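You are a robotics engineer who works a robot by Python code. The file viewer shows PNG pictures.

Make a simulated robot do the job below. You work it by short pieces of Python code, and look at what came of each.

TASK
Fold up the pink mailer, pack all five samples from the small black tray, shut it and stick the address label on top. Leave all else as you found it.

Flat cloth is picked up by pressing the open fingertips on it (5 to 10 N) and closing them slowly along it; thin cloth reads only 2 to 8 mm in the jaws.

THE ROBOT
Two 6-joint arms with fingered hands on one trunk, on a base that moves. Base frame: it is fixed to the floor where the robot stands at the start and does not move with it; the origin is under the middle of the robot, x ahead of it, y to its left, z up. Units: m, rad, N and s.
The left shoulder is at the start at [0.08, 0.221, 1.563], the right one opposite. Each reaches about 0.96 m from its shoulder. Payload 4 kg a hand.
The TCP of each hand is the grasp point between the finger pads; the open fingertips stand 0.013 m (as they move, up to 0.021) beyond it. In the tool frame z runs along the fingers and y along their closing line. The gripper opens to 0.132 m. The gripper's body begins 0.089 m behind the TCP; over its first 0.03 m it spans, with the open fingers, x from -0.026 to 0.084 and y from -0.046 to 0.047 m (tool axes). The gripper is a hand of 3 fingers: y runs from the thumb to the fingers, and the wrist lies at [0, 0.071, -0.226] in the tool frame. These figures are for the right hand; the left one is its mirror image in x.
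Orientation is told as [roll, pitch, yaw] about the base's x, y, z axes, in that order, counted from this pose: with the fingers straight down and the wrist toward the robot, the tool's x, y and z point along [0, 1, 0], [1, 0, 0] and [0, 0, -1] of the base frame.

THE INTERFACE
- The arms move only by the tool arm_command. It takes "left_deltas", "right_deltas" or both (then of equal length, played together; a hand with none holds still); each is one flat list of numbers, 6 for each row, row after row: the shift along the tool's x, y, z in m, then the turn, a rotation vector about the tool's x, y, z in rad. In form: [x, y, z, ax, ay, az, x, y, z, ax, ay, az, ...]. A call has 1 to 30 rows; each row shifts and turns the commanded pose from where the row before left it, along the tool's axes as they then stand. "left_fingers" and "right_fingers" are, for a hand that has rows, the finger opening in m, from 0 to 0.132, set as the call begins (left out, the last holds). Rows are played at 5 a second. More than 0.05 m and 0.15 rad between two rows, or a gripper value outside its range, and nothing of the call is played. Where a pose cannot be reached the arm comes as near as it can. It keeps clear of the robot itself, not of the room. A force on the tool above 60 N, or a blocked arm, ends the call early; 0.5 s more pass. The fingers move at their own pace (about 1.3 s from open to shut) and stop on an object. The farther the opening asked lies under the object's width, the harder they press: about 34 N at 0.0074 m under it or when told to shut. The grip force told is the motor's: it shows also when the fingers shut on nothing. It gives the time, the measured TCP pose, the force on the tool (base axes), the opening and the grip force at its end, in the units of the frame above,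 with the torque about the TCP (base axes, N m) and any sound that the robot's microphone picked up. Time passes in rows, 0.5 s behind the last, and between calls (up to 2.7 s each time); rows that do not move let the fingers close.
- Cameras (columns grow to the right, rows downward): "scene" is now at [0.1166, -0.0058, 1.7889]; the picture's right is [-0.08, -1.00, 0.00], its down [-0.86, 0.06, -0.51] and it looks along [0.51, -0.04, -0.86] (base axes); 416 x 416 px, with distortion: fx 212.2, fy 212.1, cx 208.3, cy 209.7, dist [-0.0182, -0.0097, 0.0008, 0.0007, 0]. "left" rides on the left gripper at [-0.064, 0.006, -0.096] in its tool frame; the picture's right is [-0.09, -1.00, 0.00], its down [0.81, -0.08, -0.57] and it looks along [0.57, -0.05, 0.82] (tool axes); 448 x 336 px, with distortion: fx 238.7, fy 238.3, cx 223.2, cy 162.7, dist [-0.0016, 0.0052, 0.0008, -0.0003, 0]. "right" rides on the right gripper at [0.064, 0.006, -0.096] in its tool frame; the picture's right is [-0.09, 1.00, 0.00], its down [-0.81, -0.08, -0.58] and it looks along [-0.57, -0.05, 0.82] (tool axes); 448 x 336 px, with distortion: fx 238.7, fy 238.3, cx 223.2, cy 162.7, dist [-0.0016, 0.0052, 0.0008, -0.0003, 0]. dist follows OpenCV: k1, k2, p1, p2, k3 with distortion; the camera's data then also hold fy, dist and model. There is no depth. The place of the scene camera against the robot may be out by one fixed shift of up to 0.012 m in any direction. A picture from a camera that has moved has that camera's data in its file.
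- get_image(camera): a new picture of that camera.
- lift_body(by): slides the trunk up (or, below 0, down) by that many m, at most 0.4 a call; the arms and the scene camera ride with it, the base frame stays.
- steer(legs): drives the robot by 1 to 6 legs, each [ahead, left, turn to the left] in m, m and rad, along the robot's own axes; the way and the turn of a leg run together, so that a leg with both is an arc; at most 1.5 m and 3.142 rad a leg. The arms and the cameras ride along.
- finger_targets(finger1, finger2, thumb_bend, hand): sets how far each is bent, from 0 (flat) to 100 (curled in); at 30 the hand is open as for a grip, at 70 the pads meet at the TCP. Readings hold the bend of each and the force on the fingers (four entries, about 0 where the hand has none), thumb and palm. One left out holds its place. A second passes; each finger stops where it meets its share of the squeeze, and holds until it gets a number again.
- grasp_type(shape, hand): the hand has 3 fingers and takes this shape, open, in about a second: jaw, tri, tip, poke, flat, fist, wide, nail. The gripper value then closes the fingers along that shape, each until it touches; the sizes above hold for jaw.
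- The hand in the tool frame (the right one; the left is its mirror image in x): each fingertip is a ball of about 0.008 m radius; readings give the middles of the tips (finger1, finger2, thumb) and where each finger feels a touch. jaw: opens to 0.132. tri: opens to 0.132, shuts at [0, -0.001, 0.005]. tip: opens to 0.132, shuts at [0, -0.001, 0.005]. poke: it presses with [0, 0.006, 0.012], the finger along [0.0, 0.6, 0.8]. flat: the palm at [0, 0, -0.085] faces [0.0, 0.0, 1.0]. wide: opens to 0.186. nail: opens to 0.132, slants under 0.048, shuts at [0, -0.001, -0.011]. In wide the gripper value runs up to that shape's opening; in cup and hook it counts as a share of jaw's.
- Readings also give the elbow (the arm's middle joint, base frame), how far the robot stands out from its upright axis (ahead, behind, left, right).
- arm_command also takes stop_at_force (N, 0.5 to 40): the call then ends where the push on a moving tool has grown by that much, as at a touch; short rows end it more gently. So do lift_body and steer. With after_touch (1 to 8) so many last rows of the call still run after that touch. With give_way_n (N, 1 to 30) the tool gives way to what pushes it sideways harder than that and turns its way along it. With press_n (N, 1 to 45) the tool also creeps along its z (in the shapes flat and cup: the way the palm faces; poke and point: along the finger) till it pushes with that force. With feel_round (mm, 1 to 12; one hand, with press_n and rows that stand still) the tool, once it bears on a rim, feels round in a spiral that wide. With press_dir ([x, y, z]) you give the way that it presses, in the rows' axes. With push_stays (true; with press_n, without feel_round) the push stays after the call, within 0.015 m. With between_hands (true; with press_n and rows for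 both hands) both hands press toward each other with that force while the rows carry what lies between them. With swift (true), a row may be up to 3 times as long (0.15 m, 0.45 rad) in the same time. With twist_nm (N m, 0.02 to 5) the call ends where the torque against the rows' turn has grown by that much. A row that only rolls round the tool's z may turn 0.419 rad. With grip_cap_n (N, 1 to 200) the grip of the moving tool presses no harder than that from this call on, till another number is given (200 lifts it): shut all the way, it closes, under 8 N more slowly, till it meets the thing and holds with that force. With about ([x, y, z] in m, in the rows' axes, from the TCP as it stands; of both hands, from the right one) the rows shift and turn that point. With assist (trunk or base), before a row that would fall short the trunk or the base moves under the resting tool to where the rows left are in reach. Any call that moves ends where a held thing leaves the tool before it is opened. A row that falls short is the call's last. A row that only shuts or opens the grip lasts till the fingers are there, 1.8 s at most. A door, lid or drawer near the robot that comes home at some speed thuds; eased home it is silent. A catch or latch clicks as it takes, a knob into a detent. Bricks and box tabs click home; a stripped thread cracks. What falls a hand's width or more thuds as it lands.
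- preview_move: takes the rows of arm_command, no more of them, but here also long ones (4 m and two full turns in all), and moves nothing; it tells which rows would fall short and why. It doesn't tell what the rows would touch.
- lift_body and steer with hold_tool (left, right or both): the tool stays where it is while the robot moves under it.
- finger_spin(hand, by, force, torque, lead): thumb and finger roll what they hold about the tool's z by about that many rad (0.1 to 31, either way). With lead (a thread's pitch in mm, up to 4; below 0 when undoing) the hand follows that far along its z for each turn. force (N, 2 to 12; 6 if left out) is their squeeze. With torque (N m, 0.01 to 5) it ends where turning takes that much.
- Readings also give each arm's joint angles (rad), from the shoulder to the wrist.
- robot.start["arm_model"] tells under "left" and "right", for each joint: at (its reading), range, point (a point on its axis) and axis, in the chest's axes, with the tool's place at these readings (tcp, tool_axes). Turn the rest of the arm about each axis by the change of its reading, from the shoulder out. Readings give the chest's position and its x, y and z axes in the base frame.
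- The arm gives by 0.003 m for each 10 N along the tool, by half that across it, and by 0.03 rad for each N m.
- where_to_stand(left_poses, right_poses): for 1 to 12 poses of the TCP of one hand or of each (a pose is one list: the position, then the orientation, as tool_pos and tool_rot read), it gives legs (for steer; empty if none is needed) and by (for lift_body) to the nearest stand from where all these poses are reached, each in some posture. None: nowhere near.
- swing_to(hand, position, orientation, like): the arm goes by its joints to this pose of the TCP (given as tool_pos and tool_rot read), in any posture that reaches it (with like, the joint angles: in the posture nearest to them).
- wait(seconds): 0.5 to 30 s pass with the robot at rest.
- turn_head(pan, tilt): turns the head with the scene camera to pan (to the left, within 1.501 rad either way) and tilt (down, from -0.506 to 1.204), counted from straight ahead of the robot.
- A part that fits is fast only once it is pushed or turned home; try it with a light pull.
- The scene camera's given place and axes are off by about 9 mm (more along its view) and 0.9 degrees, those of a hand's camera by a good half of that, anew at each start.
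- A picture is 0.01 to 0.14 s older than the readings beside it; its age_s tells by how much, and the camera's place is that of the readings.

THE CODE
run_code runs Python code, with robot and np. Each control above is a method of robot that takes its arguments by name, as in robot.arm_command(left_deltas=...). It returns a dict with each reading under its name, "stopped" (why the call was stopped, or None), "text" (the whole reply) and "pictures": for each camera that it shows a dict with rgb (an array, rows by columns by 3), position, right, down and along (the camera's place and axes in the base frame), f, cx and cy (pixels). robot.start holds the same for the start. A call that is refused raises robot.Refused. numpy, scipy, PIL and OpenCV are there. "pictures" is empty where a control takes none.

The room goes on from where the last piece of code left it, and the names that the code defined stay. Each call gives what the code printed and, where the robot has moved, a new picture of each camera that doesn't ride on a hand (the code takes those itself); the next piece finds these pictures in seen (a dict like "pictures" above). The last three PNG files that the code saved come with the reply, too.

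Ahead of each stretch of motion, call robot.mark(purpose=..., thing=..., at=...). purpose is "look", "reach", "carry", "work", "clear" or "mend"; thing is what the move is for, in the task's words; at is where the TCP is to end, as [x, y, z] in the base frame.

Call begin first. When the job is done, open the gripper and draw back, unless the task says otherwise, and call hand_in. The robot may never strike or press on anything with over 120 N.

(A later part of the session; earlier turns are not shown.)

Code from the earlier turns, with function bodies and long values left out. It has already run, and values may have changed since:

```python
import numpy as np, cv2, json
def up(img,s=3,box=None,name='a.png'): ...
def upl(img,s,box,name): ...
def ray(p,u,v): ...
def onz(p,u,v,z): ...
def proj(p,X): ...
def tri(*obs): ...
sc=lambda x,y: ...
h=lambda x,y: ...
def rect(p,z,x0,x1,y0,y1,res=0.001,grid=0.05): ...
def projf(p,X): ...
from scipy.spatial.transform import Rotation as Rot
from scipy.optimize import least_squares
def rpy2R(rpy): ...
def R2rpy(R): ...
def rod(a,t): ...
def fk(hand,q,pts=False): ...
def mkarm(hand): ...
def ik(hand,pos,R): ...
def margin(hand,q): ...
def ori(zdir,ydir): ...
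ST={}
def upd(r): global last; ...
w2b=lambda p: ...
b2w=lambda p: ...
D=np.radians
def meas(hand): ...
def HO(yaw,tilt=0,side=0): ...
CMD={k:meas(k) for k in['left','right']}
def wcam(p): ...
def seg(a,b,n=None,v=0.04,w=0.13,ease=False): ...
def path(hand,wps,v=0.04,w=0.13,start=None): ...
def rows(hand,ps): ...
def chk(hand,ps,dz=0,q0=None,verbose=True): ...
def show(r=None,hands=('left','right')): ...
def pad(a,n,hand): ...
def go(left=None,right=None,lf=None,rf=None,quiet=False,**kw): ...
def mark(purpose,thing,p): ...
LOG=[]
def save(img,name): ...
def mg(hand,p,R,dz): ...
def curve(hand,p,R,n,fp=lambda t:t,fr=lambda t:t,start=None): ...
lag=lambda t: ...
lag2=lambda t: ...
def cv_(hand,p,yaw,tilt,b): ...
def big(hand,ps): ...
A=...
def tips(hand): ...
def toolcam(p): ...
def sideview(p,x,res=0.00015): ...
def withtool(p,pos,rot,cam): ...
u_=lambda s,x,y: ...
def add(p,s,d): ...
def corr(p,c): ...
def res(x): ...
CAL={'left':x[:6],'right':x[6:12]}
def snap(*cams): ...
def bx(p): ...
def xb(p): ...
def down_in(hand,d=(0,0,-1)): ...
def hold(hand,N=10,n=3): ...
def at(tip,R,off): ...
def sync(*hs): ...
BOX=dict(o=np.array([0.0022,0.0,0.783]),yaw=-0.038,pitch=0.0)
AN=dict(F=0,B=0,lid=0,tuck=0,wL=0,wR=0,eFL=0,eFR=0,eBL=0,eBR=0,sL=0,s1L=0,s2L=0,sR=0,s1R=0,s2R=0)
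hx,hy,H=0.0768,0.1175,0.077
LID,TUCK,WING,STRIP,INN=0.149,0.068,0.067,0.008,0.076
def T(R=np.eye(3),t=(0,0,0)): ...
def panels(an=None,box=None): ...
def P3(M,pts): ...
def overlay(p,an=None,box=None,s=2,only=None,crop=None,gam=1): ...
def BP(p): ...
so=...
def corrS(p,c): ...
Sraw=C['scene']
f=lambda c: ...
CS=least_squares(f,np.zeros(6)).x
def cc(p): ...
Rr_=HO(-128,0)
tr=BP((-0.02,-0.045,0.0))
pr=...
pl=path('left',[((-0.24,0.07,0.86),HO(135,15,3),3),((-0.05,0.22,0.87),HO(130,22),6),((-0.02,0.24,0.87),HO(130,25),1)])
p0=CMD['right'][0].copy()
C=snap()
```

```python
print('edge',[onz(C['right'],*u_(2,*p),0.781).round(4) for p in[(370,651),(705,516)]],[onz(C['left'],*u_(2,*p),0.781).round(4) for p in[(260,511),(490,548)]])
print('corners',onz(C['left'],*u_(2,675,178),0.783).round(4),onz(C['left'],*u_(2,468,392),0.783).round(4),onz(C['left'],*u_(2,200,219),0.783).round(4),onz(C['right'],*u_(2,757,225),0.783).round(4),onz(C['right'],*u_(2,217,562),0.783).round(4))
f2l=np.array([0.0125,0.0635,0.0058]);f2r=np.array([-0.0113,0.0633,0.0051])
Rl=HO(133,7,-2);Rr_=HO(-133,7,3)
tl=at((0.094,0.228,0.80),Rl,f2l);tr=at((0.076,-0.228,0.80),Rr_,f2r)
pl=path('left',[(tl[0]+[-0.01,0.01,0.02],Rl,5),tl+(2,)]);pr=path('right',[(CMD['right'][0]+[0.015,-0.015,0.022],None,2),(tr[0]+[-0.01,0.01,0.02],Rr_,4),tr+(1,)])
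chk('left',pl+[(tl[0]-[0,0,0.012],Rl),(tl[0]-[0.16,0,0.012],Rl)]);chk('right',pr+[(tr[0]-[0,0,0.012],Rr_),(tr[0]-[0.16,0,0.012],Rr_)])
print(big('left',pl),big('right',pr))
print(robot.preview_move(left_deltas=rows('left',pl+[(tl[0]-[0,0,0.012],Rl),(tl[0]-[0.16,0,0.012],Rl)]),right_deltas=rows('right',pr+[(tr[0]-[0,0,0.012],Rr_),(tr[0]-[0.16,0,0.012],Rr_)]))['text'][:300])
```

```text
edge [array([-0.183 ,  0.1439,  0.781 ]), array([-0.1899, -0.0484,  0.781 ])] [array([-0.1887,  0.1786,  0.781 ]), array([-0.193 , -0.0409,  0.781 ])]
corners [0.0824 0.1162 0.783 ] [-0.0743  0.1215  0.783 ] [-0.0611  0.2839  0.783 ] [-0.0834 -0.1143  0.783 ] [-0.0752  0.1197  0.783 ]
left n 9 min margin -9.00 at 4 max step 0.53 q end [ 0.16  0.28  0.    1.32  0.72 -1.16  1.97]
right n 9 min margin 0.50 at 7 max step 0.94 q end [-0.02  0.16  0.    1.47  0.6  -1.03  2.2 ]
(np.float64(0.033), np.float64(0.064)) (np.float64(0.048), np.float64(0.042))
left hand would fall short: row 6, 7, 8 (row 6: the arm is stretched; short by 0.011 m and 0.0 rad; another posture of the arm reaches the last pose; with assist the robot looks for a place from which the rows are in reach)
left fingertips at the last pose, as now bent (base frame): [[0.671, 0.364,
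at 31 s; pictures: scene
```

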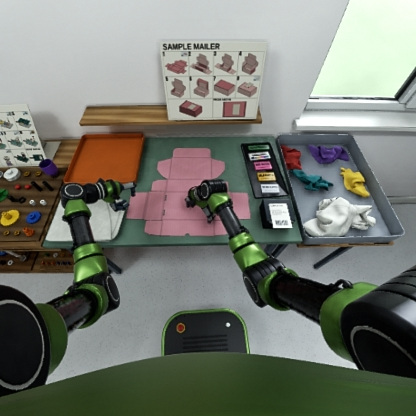

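```python
dzb=0.065
pl=path('left',[(tl[0]+[-0.035,0,dzb+0.006],Rl,7)]);pr=path('right',[(CMD['right'][0]+[0.012,-0.012,0.035],None,2),(tr[0]+[-0.035,0,dzb+0.006],Rr_,5)])
chk('left',pl);chk('right',pr);print(big('left',pl),big('right',pr))
mark('reach','pink mailer',tr[0])
go(pl,pr,lf=0.11,quiet=True)
r=upd(robot.lift_body(by=-dzb));sync();show(r)
f2l=np.array(ST['left_fingertips'][1]);f2r=np.array(ST['right_fingertips'][1]);print(ST['left_fingertips'],ST['right_fingertips'])
tl=at((0.094,0.228,0.794),Rl,f2l);tr=at((0.076,-0.228,0.794),Rr_,f2r)
pl=path('left',[(tl[0]+[-0.003,0,0.008],Rl,2),tl+(1,)]);pr=path('right',[(tr[0]+[-0.003,0,0.008],Rr_,2),tr+(1,)])
chk('left',pl);chk('right',pr)
go(pl,pr)
print(tips('left').round(4),tips('right').round(4))
C=snap();save(overlay(C['right']),'b.png');save(overlay(C['left']),'a.png')
```

```text
left n 7 min margin 0.68 at 0 max step 0.11 q end [ 0.12  0.67  0.    0.94  0.7  -1.14  2.01]
right n 7 min margin 0.51 at 1 max step 0.07 q end [-0.01  0.53  0.    1.17  0.58 -1.1   2.23]
(np.float64(0.02), np.float64(0.046)) (np.float64(0.038), np.float64(0.034))
left W [0.1121 0.1922 0.8172] err [0. 0. 0.] 0.000 F [ 0.  -0.5 -0.1] open 0.1107 grip 0.1 ff [0.0, 0.0, 0.1, 0.0, 0.0, 0.0]
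right W [ 0.0896 -0.1908  0.8138] err [0. 0. 0.] 0.000 F [-0.9 -0.2  0.5] open 0.1089 grip 0.1 ff [0.1, 0.0, 0.1, 0.0, 0.0, 0.0]
t 35.4
[[-0.0123, 0.0628, 0.0048], [0.012, 0.0636, 0.0064], [0.0002, -0.064, 0.0042]] [[0.0122, 0.0635, 0.0053], [-0.0113, 0.0633, 0.0051], [0.0001, -0.0637, 0.0035]]
left n 3 min margin 0.56 at 2 max step 0.15 q end [ 0.12  0.84  0.    0.6   0.77 -1.01  1.89]
right n 3 min margin 0.79 at 0 max step 0.12 q end [-0.01  0.65  0.    0.94  0.62 -1.    2.16]
left W [0.144  0.1912 0.8101] err [-1.1  0.7  1.6] 0.008 F [0.5 0.3 0. ] open 0.1107 grip 0.0 ff [0.0, 0.0, 0.0, 0.0, 0.0, 0.1]
right W [ 0.1268 -0.1907  0.8082] err [ 0.3 -0.6  0.8] 0.001 F [ 0.1  0.3 -0.2] open 0.1089 grip 0.1 ff [0.1, 0.0, 0.0, 0.0, 0.1, 0.1]
  > left joints allow a turn about the tool's z of: [0.175, -0.698]
  > right joints allow a turn about the tool's z of: [0.524, -0.873]
t 37.1
[[0.1106 0.2446 0.7979]
 [0.0927 0.2283 0.7953]
 [0.1879 0.1446 0.814 ]] [[ 0.0933 -0.2449  0.7958]
 [ 0.0763 -0.2286  0.7948]
 [ 0.1704 -0.1444  0.8126]]
at 37 s; pictures: scene, b.png, a.png
```

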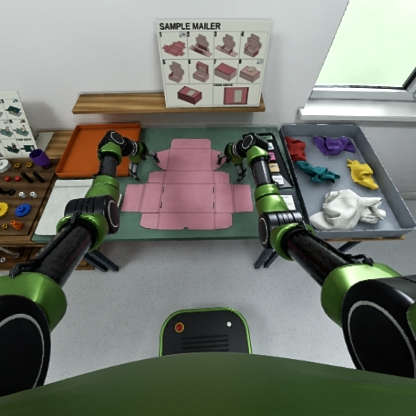

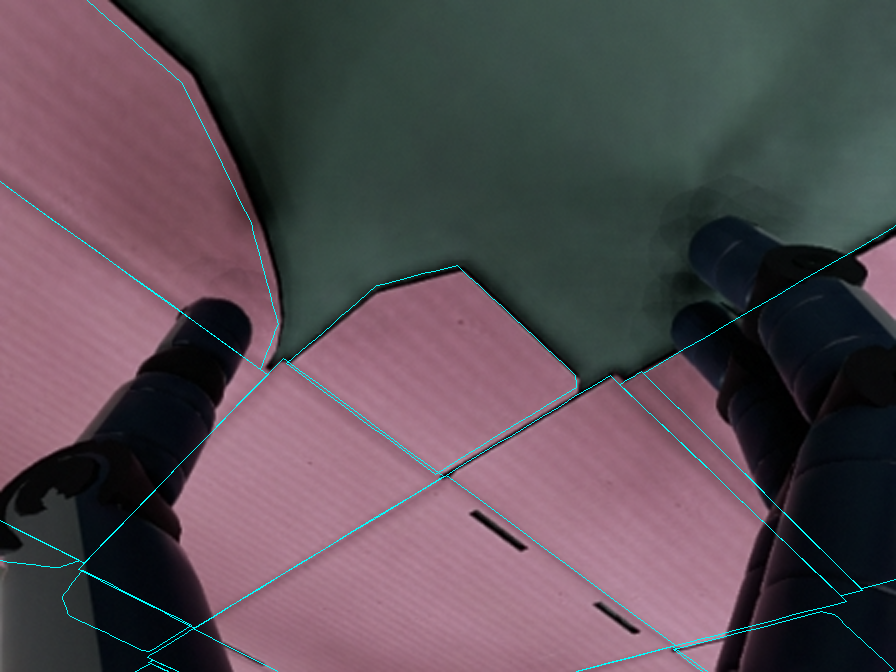

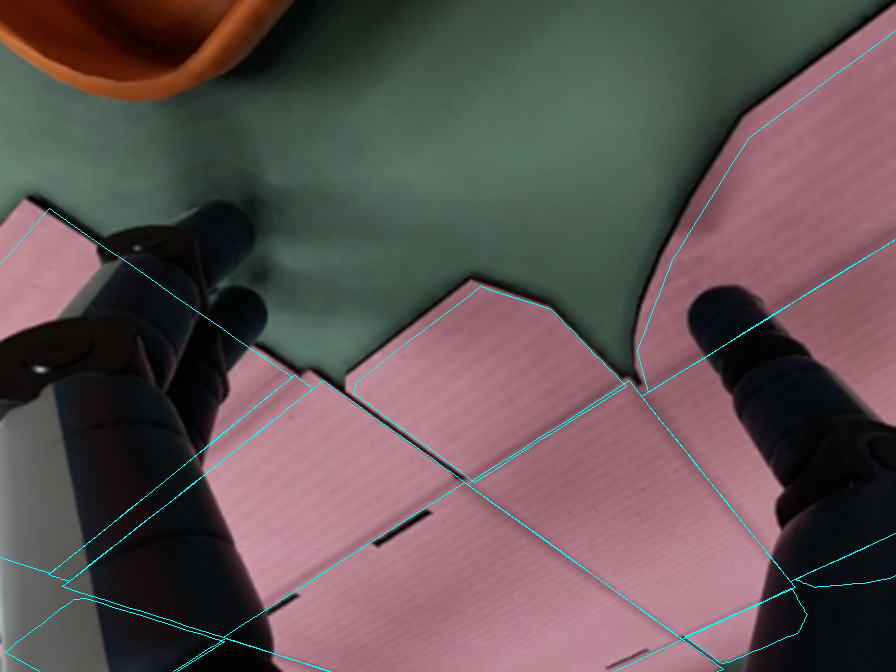

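```python
a,b=CMD['left'][0].copy(),CMD['right'][0].copy();dz=np.array([0,0,-0.005])
pl=path('left',[(a+dz,None,2),(a+dz,None,1),(a+dz+[-0.012,0,0],None,2),(a+dz+[-0.150,-0.003,0],None,7),(a+dz+[-0.162,-0.003,0],None,2)])
pr=path('right',[(b+dz,None,2),(b+dz,None,1),(b+dz+[-0.012,0,0],None,2),(b+dz+[-0.142,-0.003,0],None,7),(b+dz+[-0.154,-0.003,0],None,2)])
mark('carry','pink mailer',pr[-1][0])
go(pl,pr,press_n=2.5,press_dir=[0,float(np.sin(D(7))),float(np.cos(D(7)))]);sync()
print(tips('left').round(4),tips('right').round(4))
BOX.update(o=np.array([-0.149,-0.001,0.783]),yaw=D(-1.2))
C=snap();save(overlay(C['right']),'b.png');save(overlay(C['left']),'a.png');save(overlay(C['scene'],s=6,crop=(100,130,310,290)),'c.png')
```

```text
left W [-0.018   0.1858  0.8016] err [-1.1 -1.7 -1.9] 0.010 F [2.  0.2 5.5] open 0.1106 grip 0.0 ff [0.1, 5.8, 0.0, 0.0, 0.1, 0.0]
right W [-0.0277 -0.1934  0.8014] err [-0.1 -0.4 -1. ] 0.005 F [ 1.5 -0.2  4.8] open 0.1099 grip 0.1 ff [0.0, 4.9, 0.0, 0.1, 0.0, 0.1]
  > left joints allow a turn about the tool's z of: [1.222, -0.698]
  > right joints allow a turn about the tool's z of: [0.524, -1.396]
t 40.5
[[-0.0513  0.2395  0.7902]
 [-0.0679  0.2232  0.7885]
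 [ 0.0258  0.1391  0.8047]] [[-0.0612 -0.2477  0.7894]
 [-0.0782 -0.231   0.7874]
 [ 0.0159 -0.1471  0.8054]]
at 40 s; pictures: scene, b.png, a.png, c.png
```

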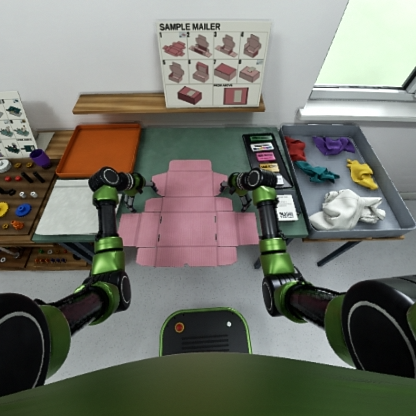

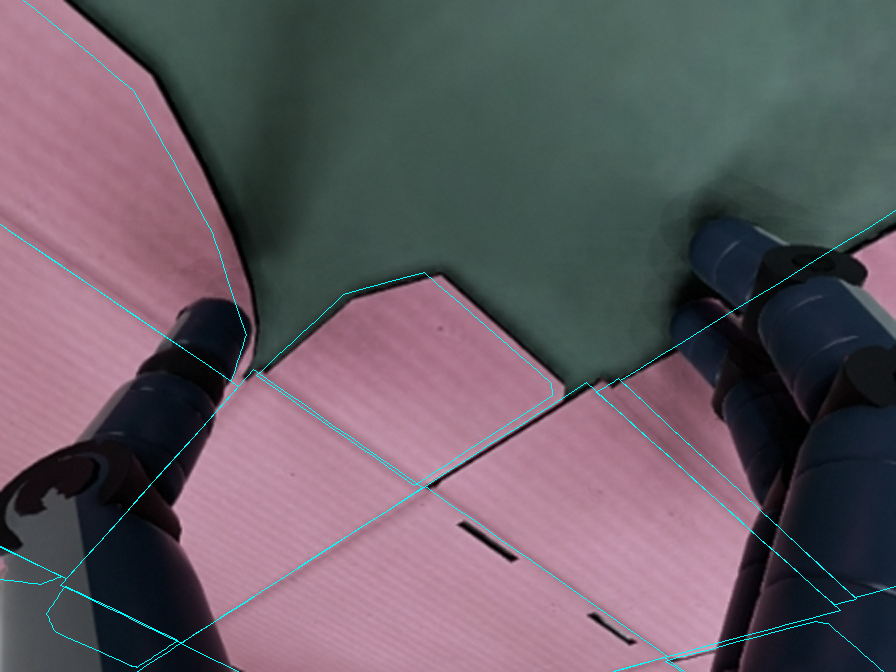

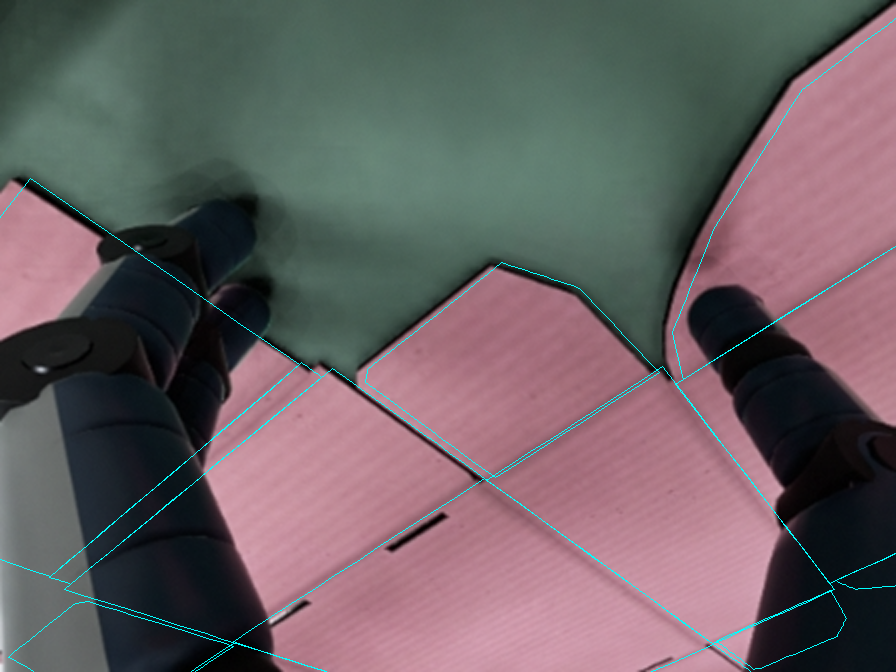

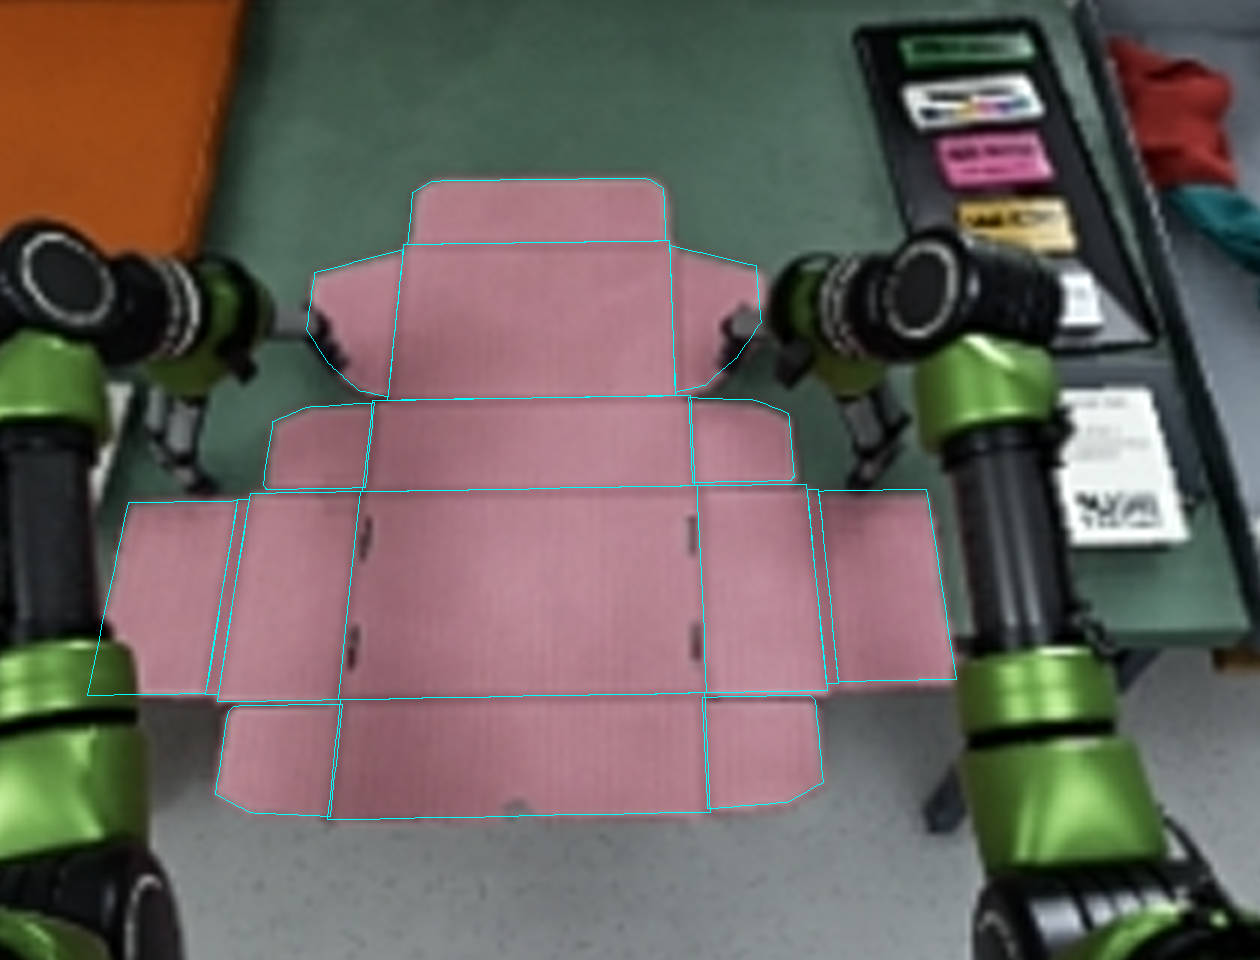

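```python
f1r=np.array([0.0127,-0.0009,0.0017])
Rr_=HO(-128,20,-8);Rl=HO(120,25)
tr=at((-0.2165,-0.06,0.80),Rr_,f1r);tl=at((0.075,0.225,0.81),Rl,(0,0,0.002))
pr=path('right',[(CMD['right'][0]+[-0.01,0.01,0.03],None,2),(tr[0]+[0.01,-0.01,0.025],Rr_,6),tr+(2,)])
pl=path('left',[(CMD['left'][0]+[0.012,0.004,0.025],None,2),(tl[0]+[0,0,0.02],Rl,6),(tl[0]+[0,0,0.01],Rl,2)])
chk('left',pl);chk('right',pr);print(big('left',pl),big('right',pr))
mark('reach','pink mailer',tr[0])
go(pl,pr,rf=0.0,lf=0.06)
r=upd(robot.finger_targets(finger1=72,finger2=72,thumb_bend=8,hand='left'));show(r);print(ST['left_fingertips'],ST['left_bend'],ST['left_shape'])
print(tips('left').round(4),tips('right').round(4))
C=snap();save(overlay(C['right']),'b.png');save(overlay(C['left']),'a.png');save(sideview(C['left'],-0.0205),'c.png')
```

```text
left n 10 min margin 0.61 at 7 max step 0.14 q end [ 0.32  0.62  0.    0.9   1.14 -1.39  1.6 ]
right n 10 min margin 0.47 at 7 max step 0.08 q end [-0.31 -0.29  0.    2.05  0.75 -0.97  2.42]
(np.float64(0.015), np.float64(0.067)) (np.float64(0.036), np.float64(0.054))
left W [0.076  0.2273 0.821 ] err [ 1.4  1.6 -0.8] 0.007 F [0.5 0.  0.1] open 0.0602 grip 0.1 ff [0.0, 0.1, 0.0, 0.0, 0.0, 0.0]
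right W [-0.2275 -0.0539  0.8014] err [-0.1  0.1 -1.5] 0.007 F [-0.1  0.5  2.5] open 0.0175 grip 0.0 ff [1.5, 0.0, 0.0, 0.0, 0.0, 0.0]
  > left joints allow a turn about the tool's z of: [0.873, -1.047]
  > right joints allow a turn about the tool's z of: [0.349, -1.571]
t 43.9
left W [0.076  0.2274 0.8211] err [ 1.5  1.7 -0.7] 0.007 F [-0.6  0.1  0.2] open 0.0821 grip 0.0 ff [0.1, 0.1, 0.0, 0.1, 0.1, 0.1]
right W [-0.228  -0.0524  0.8015] err [-0.5  1.6 -1.4] 0.008 F [-0.4 -0.2 -0.1] open 0.0001 grip 34.3 ff [0.0, 0.1, 0.0, 0.0, 0.1, 0.0]
t 45.3
[[-0.012, 0.0052, 0.0024], [0.012, 0.0045, 0.0035], [0.0002, -0.0906, -0.0046]] [72.0, 72.0, 20.0] fingers
[[0.0846 0.2366 0.8167]
 [0.0644 0.2236 0.816 ]
 [0.116  0.1582 0.864 ]] [[-0.2186 -0.0586  0.7972]
 [-0.2385 -0.0448  0.8015]
 [-0.2293 -0.0542  0.8008]]
at 45 s; pictures: scene, b.png, a.png, c.png
```

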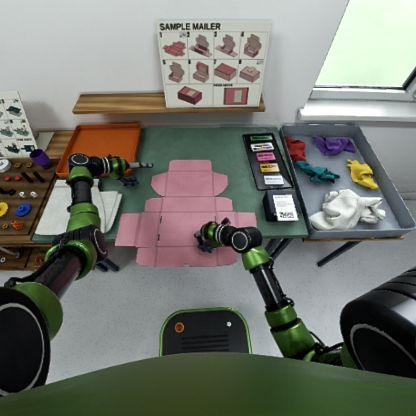

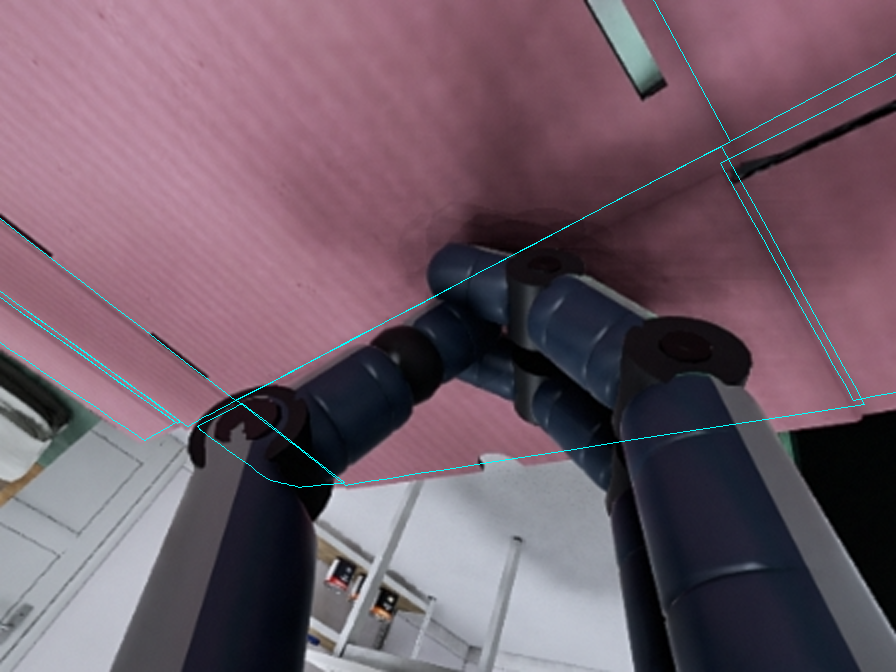

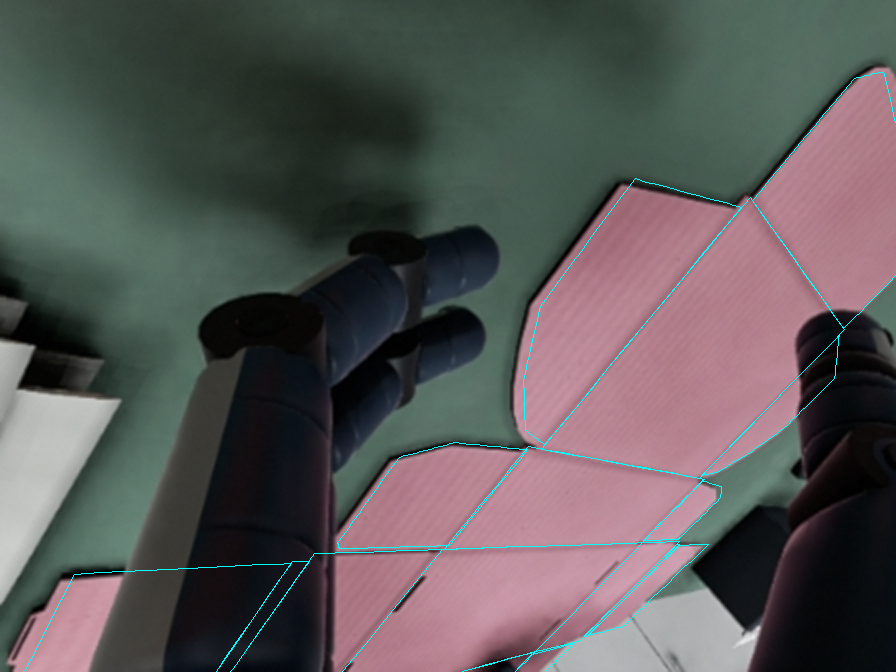

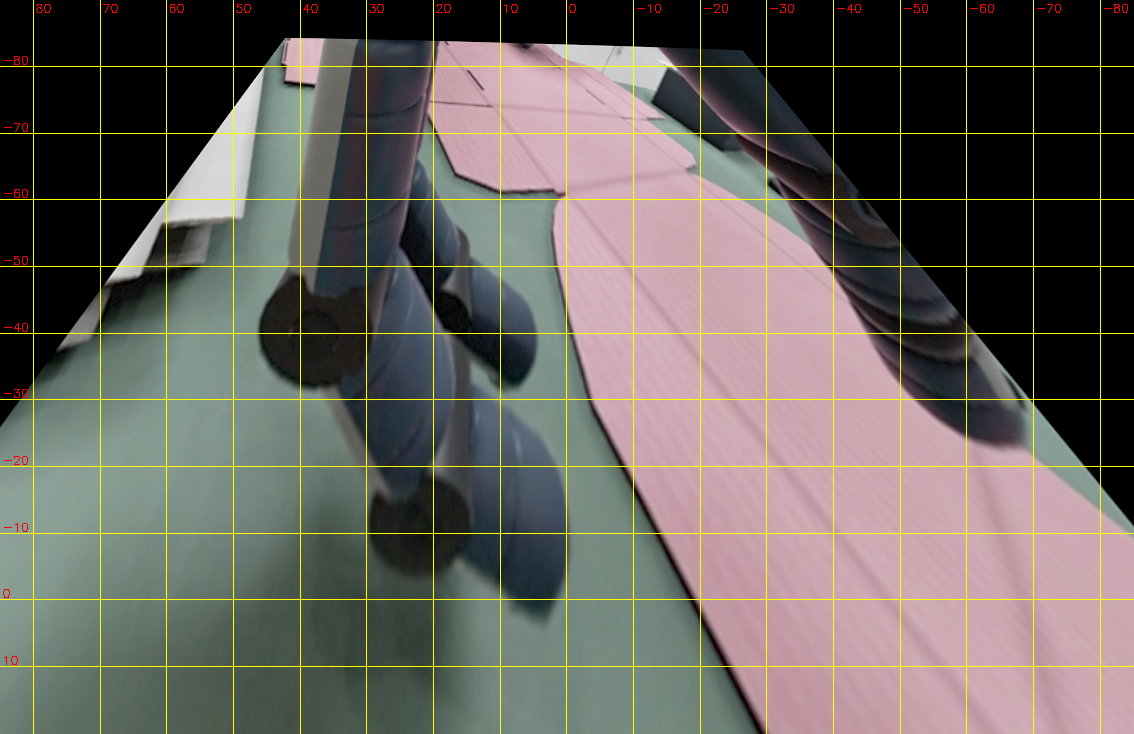

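```python
sync('right');p0=CMD['right'][0].copy()
mark('work','pink mailer',p0+[0,0,-0.012])
go(right=path('right',[(p0+[0.001,0,-0.006],None,2),(p0+[0.001,0,-0.012],None,3)]),stop_at_force=14)
print(tips('right').round(4))
C=snap();save(overlay(C['right']),'b.png');save(overlay(C['left']),'a.png');save(overlay(C['scene'],s=6,crop=(100,130,310,290)),'c.png')
```

```text
left W [0.0758 0.2274 0.8212] err [ 1.3  1.6 -0.6] 0.006 F [ 0.3  0.4 -0.5] open 0.0884 grip 0.0 ff [0.0, 0.0, 0.0, 0.0, 0.0, 0.1]
right W [-0.2268 -0.0532  0.7921] err [ 0.2 -0.8  2.6] 0.004 F [-0.6 -1.3  4.6] open 0.0001 grip 33.7 ff [0.0, 0.1, 0.0, 0.0, 0.0, 0.0]
  > right joints allow a turn about the tool's z of: [0.349, -1.571]
t 46.7
[[-0.2157 -0.0579  0.7901]
 [-0.2354 -0.0446  0.7917]
 [-0.2305 -0.0569  0.7908]]
at 47 s; pictures: scene, b.png, a.png, c.png
```

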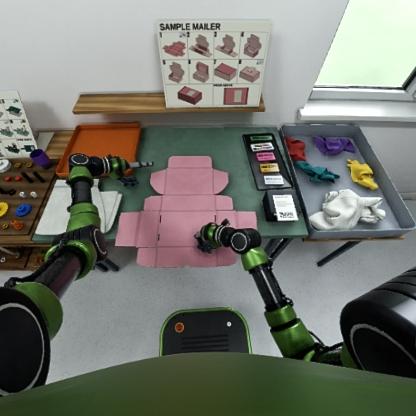

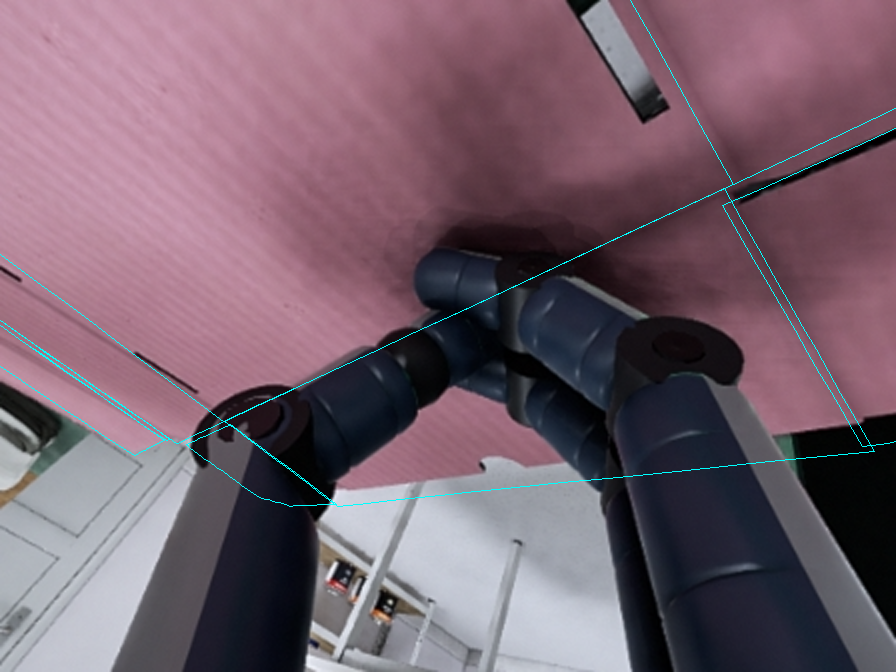

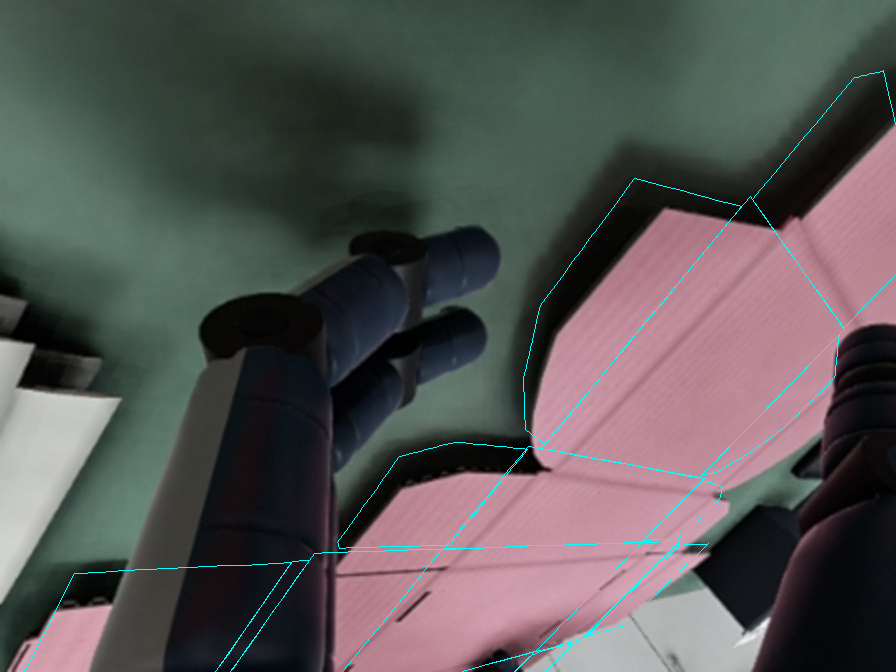

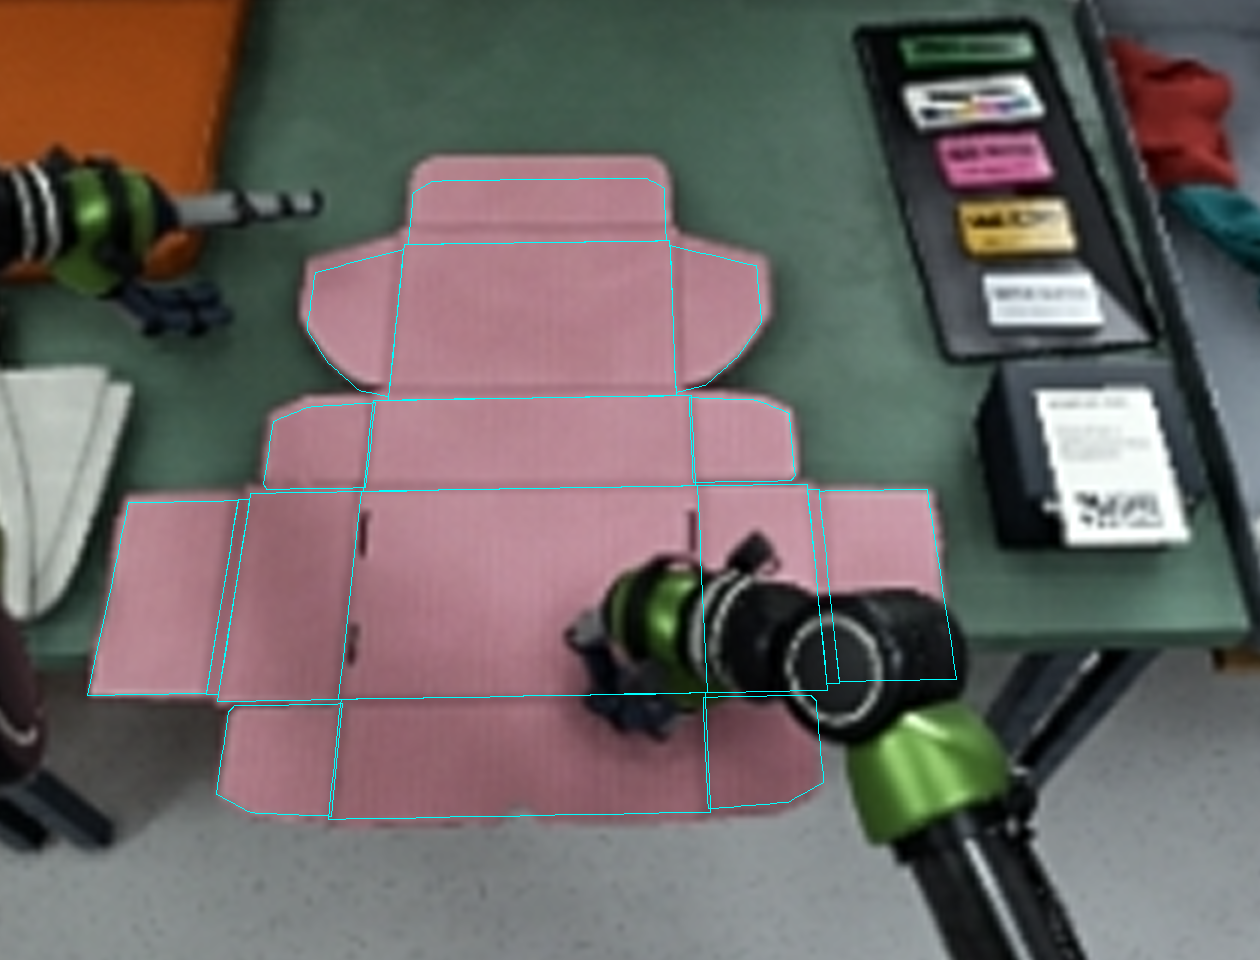

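```python
prevL=cc([p for p in LOG if p['cam']=='left'][-2])
def zat(p,uv,xy):
    o,d=ray(p,*uv);t=((np.array(xy[:2])-o[:2])@d[:2])/(d[:2]@d[:2]);return o+t*d
for a,b in[((620,186),(666,209)),((748,197),(795,216)),((455,443),(470,472)),((62,577),(57,609)),((530,305),(553,335))]:
    X=onz(prevL,*u_(2,*a),0.7825);print(X.round(4),zat(C['left'],u_(2,*b),X).round(4))
print(ST['left_fingertips'],ST['left_bend'])
```

```text
[0.1254 0.1685 0.7825] [0.1251 0.1685 0.8042]
[0.1556 0.0977 0.7825] [0.1552 0.0977 0.8038]
[0.0023 0.1581 0.7825] [0.0014 0.1587 0.7987]
[-0.0742  0.2787  0.7825] [-0.0742  0.2786  0.7935]
[0.0729 0.1707 0.7825] [0.0706 0.1712 0.8003]
[[-0.012, 0.0052, 0.0024], [0.012, 0.0045, 0.0035], [0.0001, -0.0972, -0.009]] [72.0, 72.0, 12.0]
at 47 s; pictures: none, as the robot has not moved
```

```python
sync('left');f2l=np.array(ST['left_fingertips'][1]);Rl=HO(118,25)
tl0=at((0.088,0.195,0.7935),Rl,f2l);tl=at((0.095,0.143,0.7935),Rl,f2l)
pl=path('left',[tl0+(3,),tl+(3,)]);pr=path('right',[(CMD['right'][0]+[0,0,-0.0028],None,2)])
chk('left',pl)
mark('reach','pink mailer lid',tl[0])
go(pl,pr)
print(tips('left').round(4))
C=snap('left');save(overlay(C['left']),'a.png')
```

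```text
left n 6 min margin 0.55 at 2 max step 0.13 q end [ 0.18  0.72  0.    0.65  1.18 -1.23  1.51]
left W [0.1069 0.1438 0.7964] err [ 0.  -2.5 -2.2] 0.005 F [-0.7  0.2  1.9] open 0.0884 grip 0.1 ff [0.1, 0.0, 0.0, 0.1, 0.0, 0.0]
right W [-0.2271 -0.0523  0.7887] err [-0.1  0.1  2. ] 0.004 F [-1.1 -1.5  3.4] open 0.0001 grip 33.8 ff [0.0, 0.1, 0.1, 0.0, 0.0, 0.0]
  > left joints allow a turn about the tool's z of: [0.349, -1.047]
  > right joints allow a turn about the tool's z of: [0.349, -1.571]
t 48.5
[[0.1157 0.1527 0.792 ]
 [0.095  0.1405 0.7913]
 [0.1463 0.0696 0.846 ]]
at 48 s; pictures: scene, a.png
```

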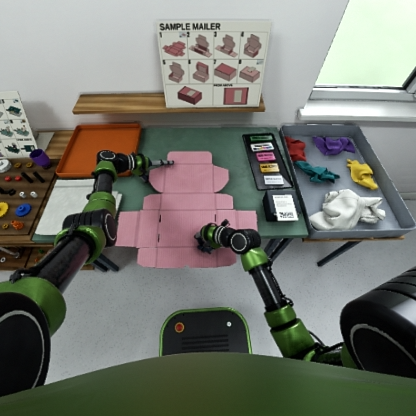

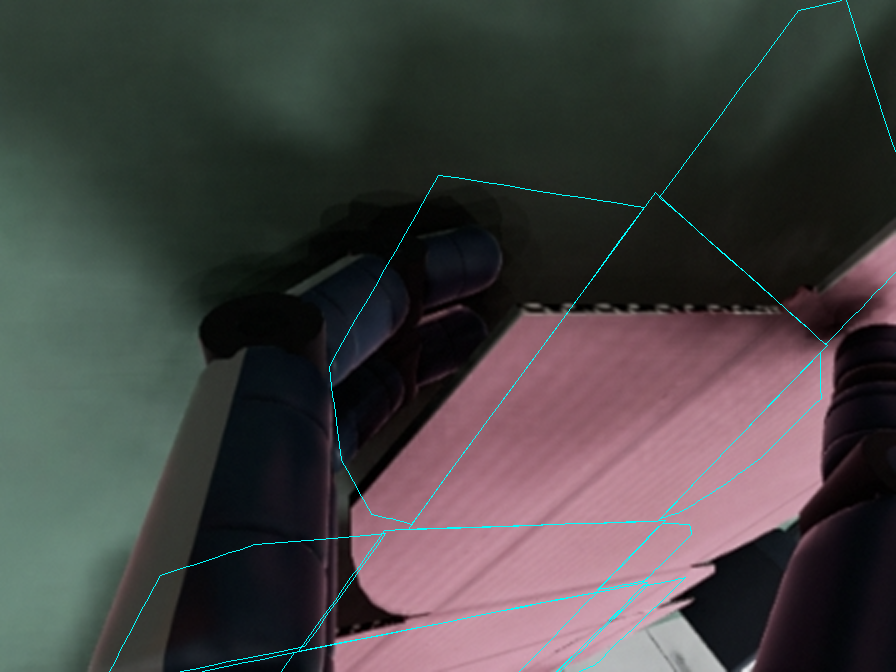

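```python
sync()
Rh=HO(-133,33);th_=at((-0.140,-0.048,0.797),Rh,(0,-0.0015,0.002))
pr=path('right',[(CMD['right'][0]+[0.004,0,0.012],None,2),(CMD['right'][0]+[0.025,0.002,0.026],HO(-129,23,-6),1),(th_[0]+[-0.005,0,0.018],Rh,3),(th_[0]+[0,0,0.003],Rh,2)])
pl=path('left',[(CMD['left'][0]+[0,0,0.01],None,4)])
chk('right',pr)
mark('reach','pink mailer',th_[0])
go(pl,pr,quiet=True)
mark('work','pink mailer',th_[0]-[0,0,0.004])
hold('right',14,5);print(tips('right').round(4),tips('left').round(4))
BOX.update(o=np.array([-0.151,-0.001,0.7825]),yaw=D(-1.6))
C=snap();save(overlay(C['right'],dict(B=8)),'b.png');save(overlay(C['left'],dict(B=8)),'a.png');save(overlay(C['scene'],dict(B=8),s=6,crop=(100,130,310,290)),'c.png')
fm=np.mean(ST['left_fingertips'][:2],0);Rl0=HO(118,25);print(ST['left_fingertips'])
def lidpose(th,r=0.176,y=0.147,dl=None):
    t=D(th);dl=np.interp(th,[5,40,110],[5,12,20]) if dl is None else dl
    P=BP((hx+r*np.cos(t)+0.010*np.sin(t),y,r*np.sin(t)-0.010*np.cos(t)))
    return at(P,rod([0,1,0],-D(th-dl))@Rl0,fm)
ps=[lidpose(t) for t in np.linspace(14,120,16)];chk('left',ps);print(lidpose(10)[0],CMD['left'][0])
print(robot.preview_move(left_deltas=rows('left',ps))['text'][:300])
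```

```text
right n 8 min margin 0.53 at 2 max step 0.09 q end [-0.29 -0.22  0.    1.89  0.91 -0.63  2.18]
left W [0.106  0.1441 0.8072] err [-0.8  0.3  0.8] 0.003 F [ 0.7  0.2 -0.9] open 0.0884 grip 1.0 ff [0.1, 1.3, 0.0, 0.0, 0.0, 0.0]
right W [-0.1414 -0.0503  0.7934] err [ 0.2 -0.6 -7.5] 0.006 F [-2.2 -3.8 16. ] open 0.0001 grip 4.8 ff [0.0, 1.4, 0.0, 0.1, 0.0, 0.0]
  > right joints allow a turn about the tool's z of: [0.175, -5.585]
t 52.2
[[-0.1317 -0.057   0.7914]
 [-0.1501 -0.0414  0.7904]
 [-0.1433 -0.0516  0.7917]] [[0.1149 0.153  0.8028]
 [0.0937 0.1406 0.8025]
 [0.1452 0.0698 0.857 ]]
[[-0.012, 0.0052, 0.0024], [0.0125, 0.0044, 0.0031], [0.0001, -0.0972, -0.009]]
left n 16 min margin 0.28 at 15 max step 0.17 q end [ 0.42 -0.23  0.    1.55  2.06 -1.73 -0.15]
[0.10626683 0.13621273 0.80784371] [0.10685544 0.14383131 0.8064    ]
every row is in reach
left fingertips at the last pose, as now bent (base frame): [[0.528, 0.34, 0.951], [0.541, 0.334, 0.927], [0.448, 0.277, 0.971]]
at 52 s; pictures: scene, b.png, a.png, c.png
```

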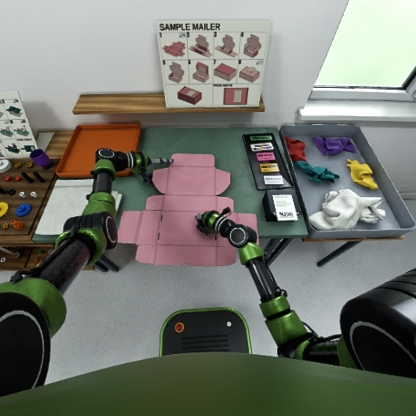

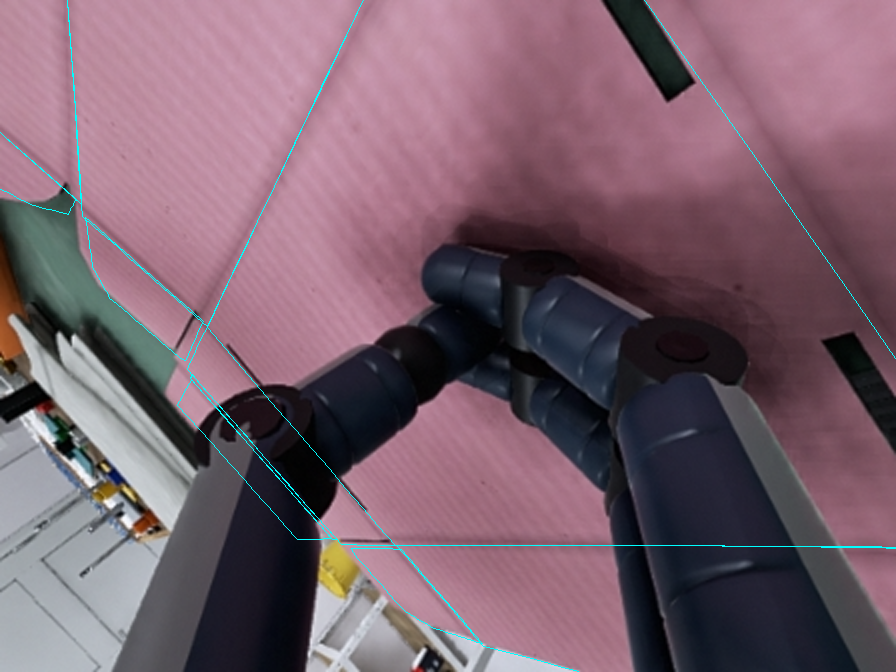

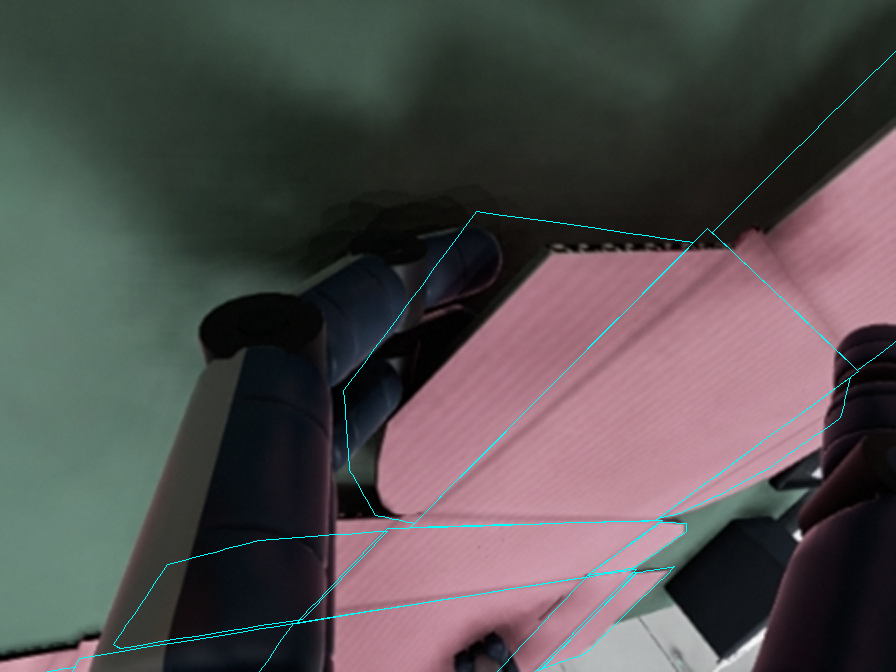

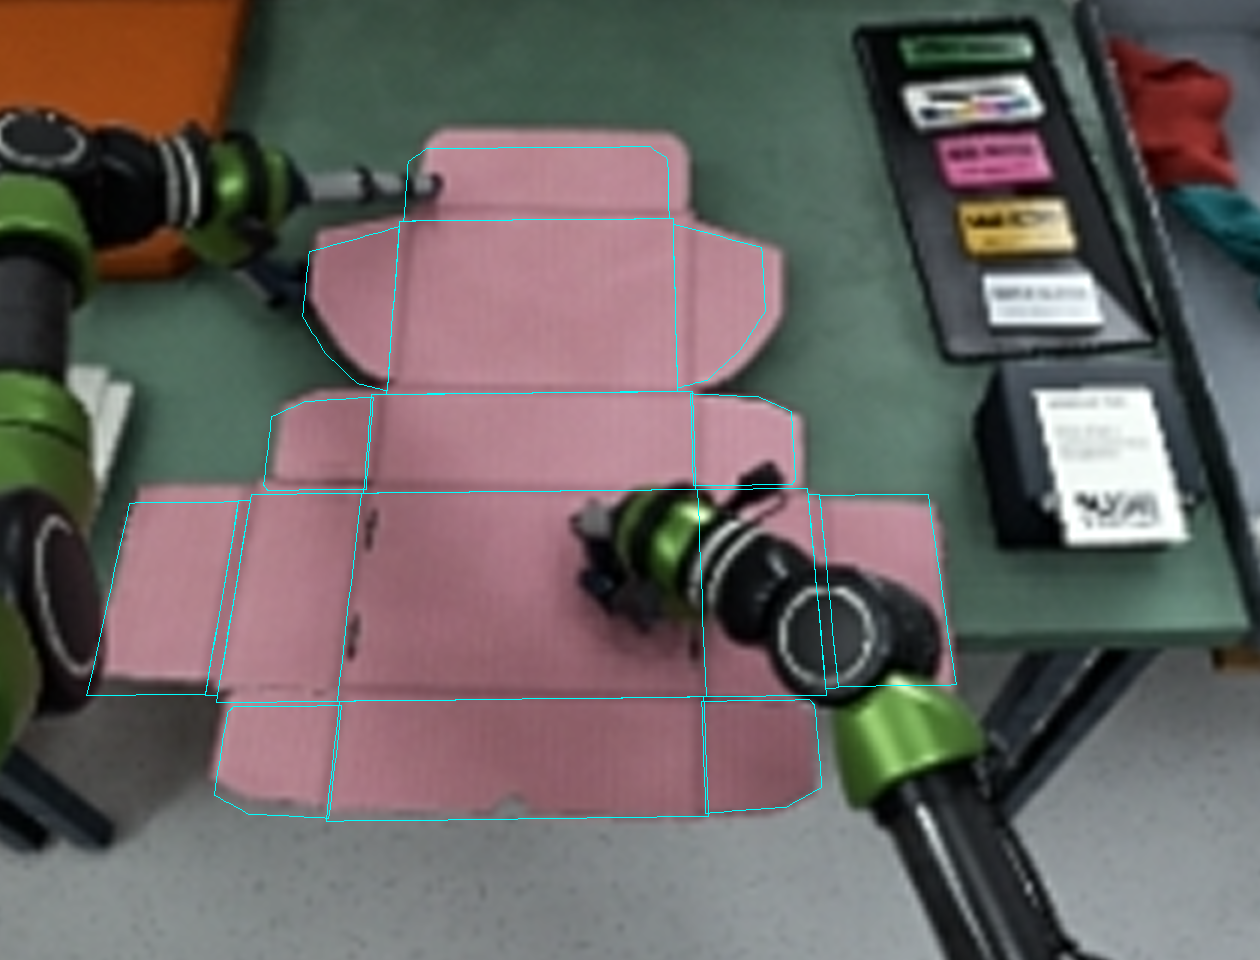

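```python
def fit(pk,free,apply=True,prior=None):
    """pk: (pic,scale,panel,local,(x,y)[,offset]); free: names of angles and ox,oy,yaw"""
    def unpack(x):
        an={};b=dict(o=BOX['o'].copy(),yaw=BOX['yaw'],pitch=BOX['pitch'])
        for k,v in zip(free,x):
            if k=='ox':b['o'][0]=v/1000
            elif k=='oy':b['o'][1]=v/1000
            elif k=='oz':b['o'][2]=v/1000
            elif k=='yaw':b['yaw']=D(v)
            elif k=='pitch':b['pitch']=v
            else:an[k]=v
        return an,b
    x0=np.array([{'ox':BOX['o'][0]*1000,'oy':BOX['o'][1]*1000,'oz':BOX['o'][2]*1000,'yaw':np.degrees(BOX['yaw']),'pitch':BOX['pitch']}.get(k,AN.get(k)) for k in free],float)
    def f(x):
        Pn=panels(*unpack(x));o=[]
        for e in pk:
            p,s,n,l,uv=e[:5];off=np.array(e[5]) if len(e)>5 else 0
            o+=list(projf(p,P3(Pn[n][0],l))[0]-(np.array(u_(s,*uv))+off))
        return np.r_[o,(x-x0)/40]
    s=least_squares(f,x0,loss='soft_l1',f_scale=2);an,b=unpack(s.x)
    print({k:round(float(v),1) for k,v in zip(free,s.x)},'res',f(s.x)[:2*len(pk)].round(1))
    if apply:AN.update(an);BOX.update(b)
AN.update(B=8)
cr,cl=C['right'],C['left'];cs=C['scene'];so_=(100,130)
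fit([(cr,2,'base',(0.025,-0.1118),(681,92)),(cr,2,'base',(-0.025,-0.1118),(839,337)),(cr,2,'base',(hx,hy),(195,313)),(cr,2,'base',(-hx,hy),(390,541)),
 (cl,2,'wL',(WING,-0.124),(553,252)),(cl,2,'lid',(LID,0.105),(762,232)),(cl,2,'lid',(0,0.105),(412,518)),(cs,6,'s2L',(INN,-0.071),(137,486),so_),(cs,6,'s2R',(INN,0.071),(935,497),so_)],['ox','oy','yaw','B','lid','wL'])
ib=lambda p:(np.array(p)-BOX['o'])@rod([0,0,1],BOX['yaw'])
print(ib(tips('left')).round(4),ib(tips('right')).round(4))
save(overlay(C['left']),'a.png');save(overlay(C['right']),'b.png')
```

```text
{'ox': -151.2, 'oy': -2.6, 'yaw': -3.0, 'B': 6.0, 'lid': 7.6, 'wL': 6.0} res [-2.2 -0.3  0.2 -0.1  4.6  3.7  0.6 -0.1  1.3 -0.9 -2.6 13.2  4.5 -0.6
 -0.2  1.3 -0.2  0.9]
[[0.2575 0.1695 0.0203]
 [0.237  0.156  0.02  ]
 [0.2922 0.0881 0.0745]] [[ 0.0224 -0.0532  0.0089]
 [ 0.0032 -0.0387  0.0079]
 [ 0.0105 -0.0485  0.0092]]
at 52 s; pictures: a.png, b.png
```

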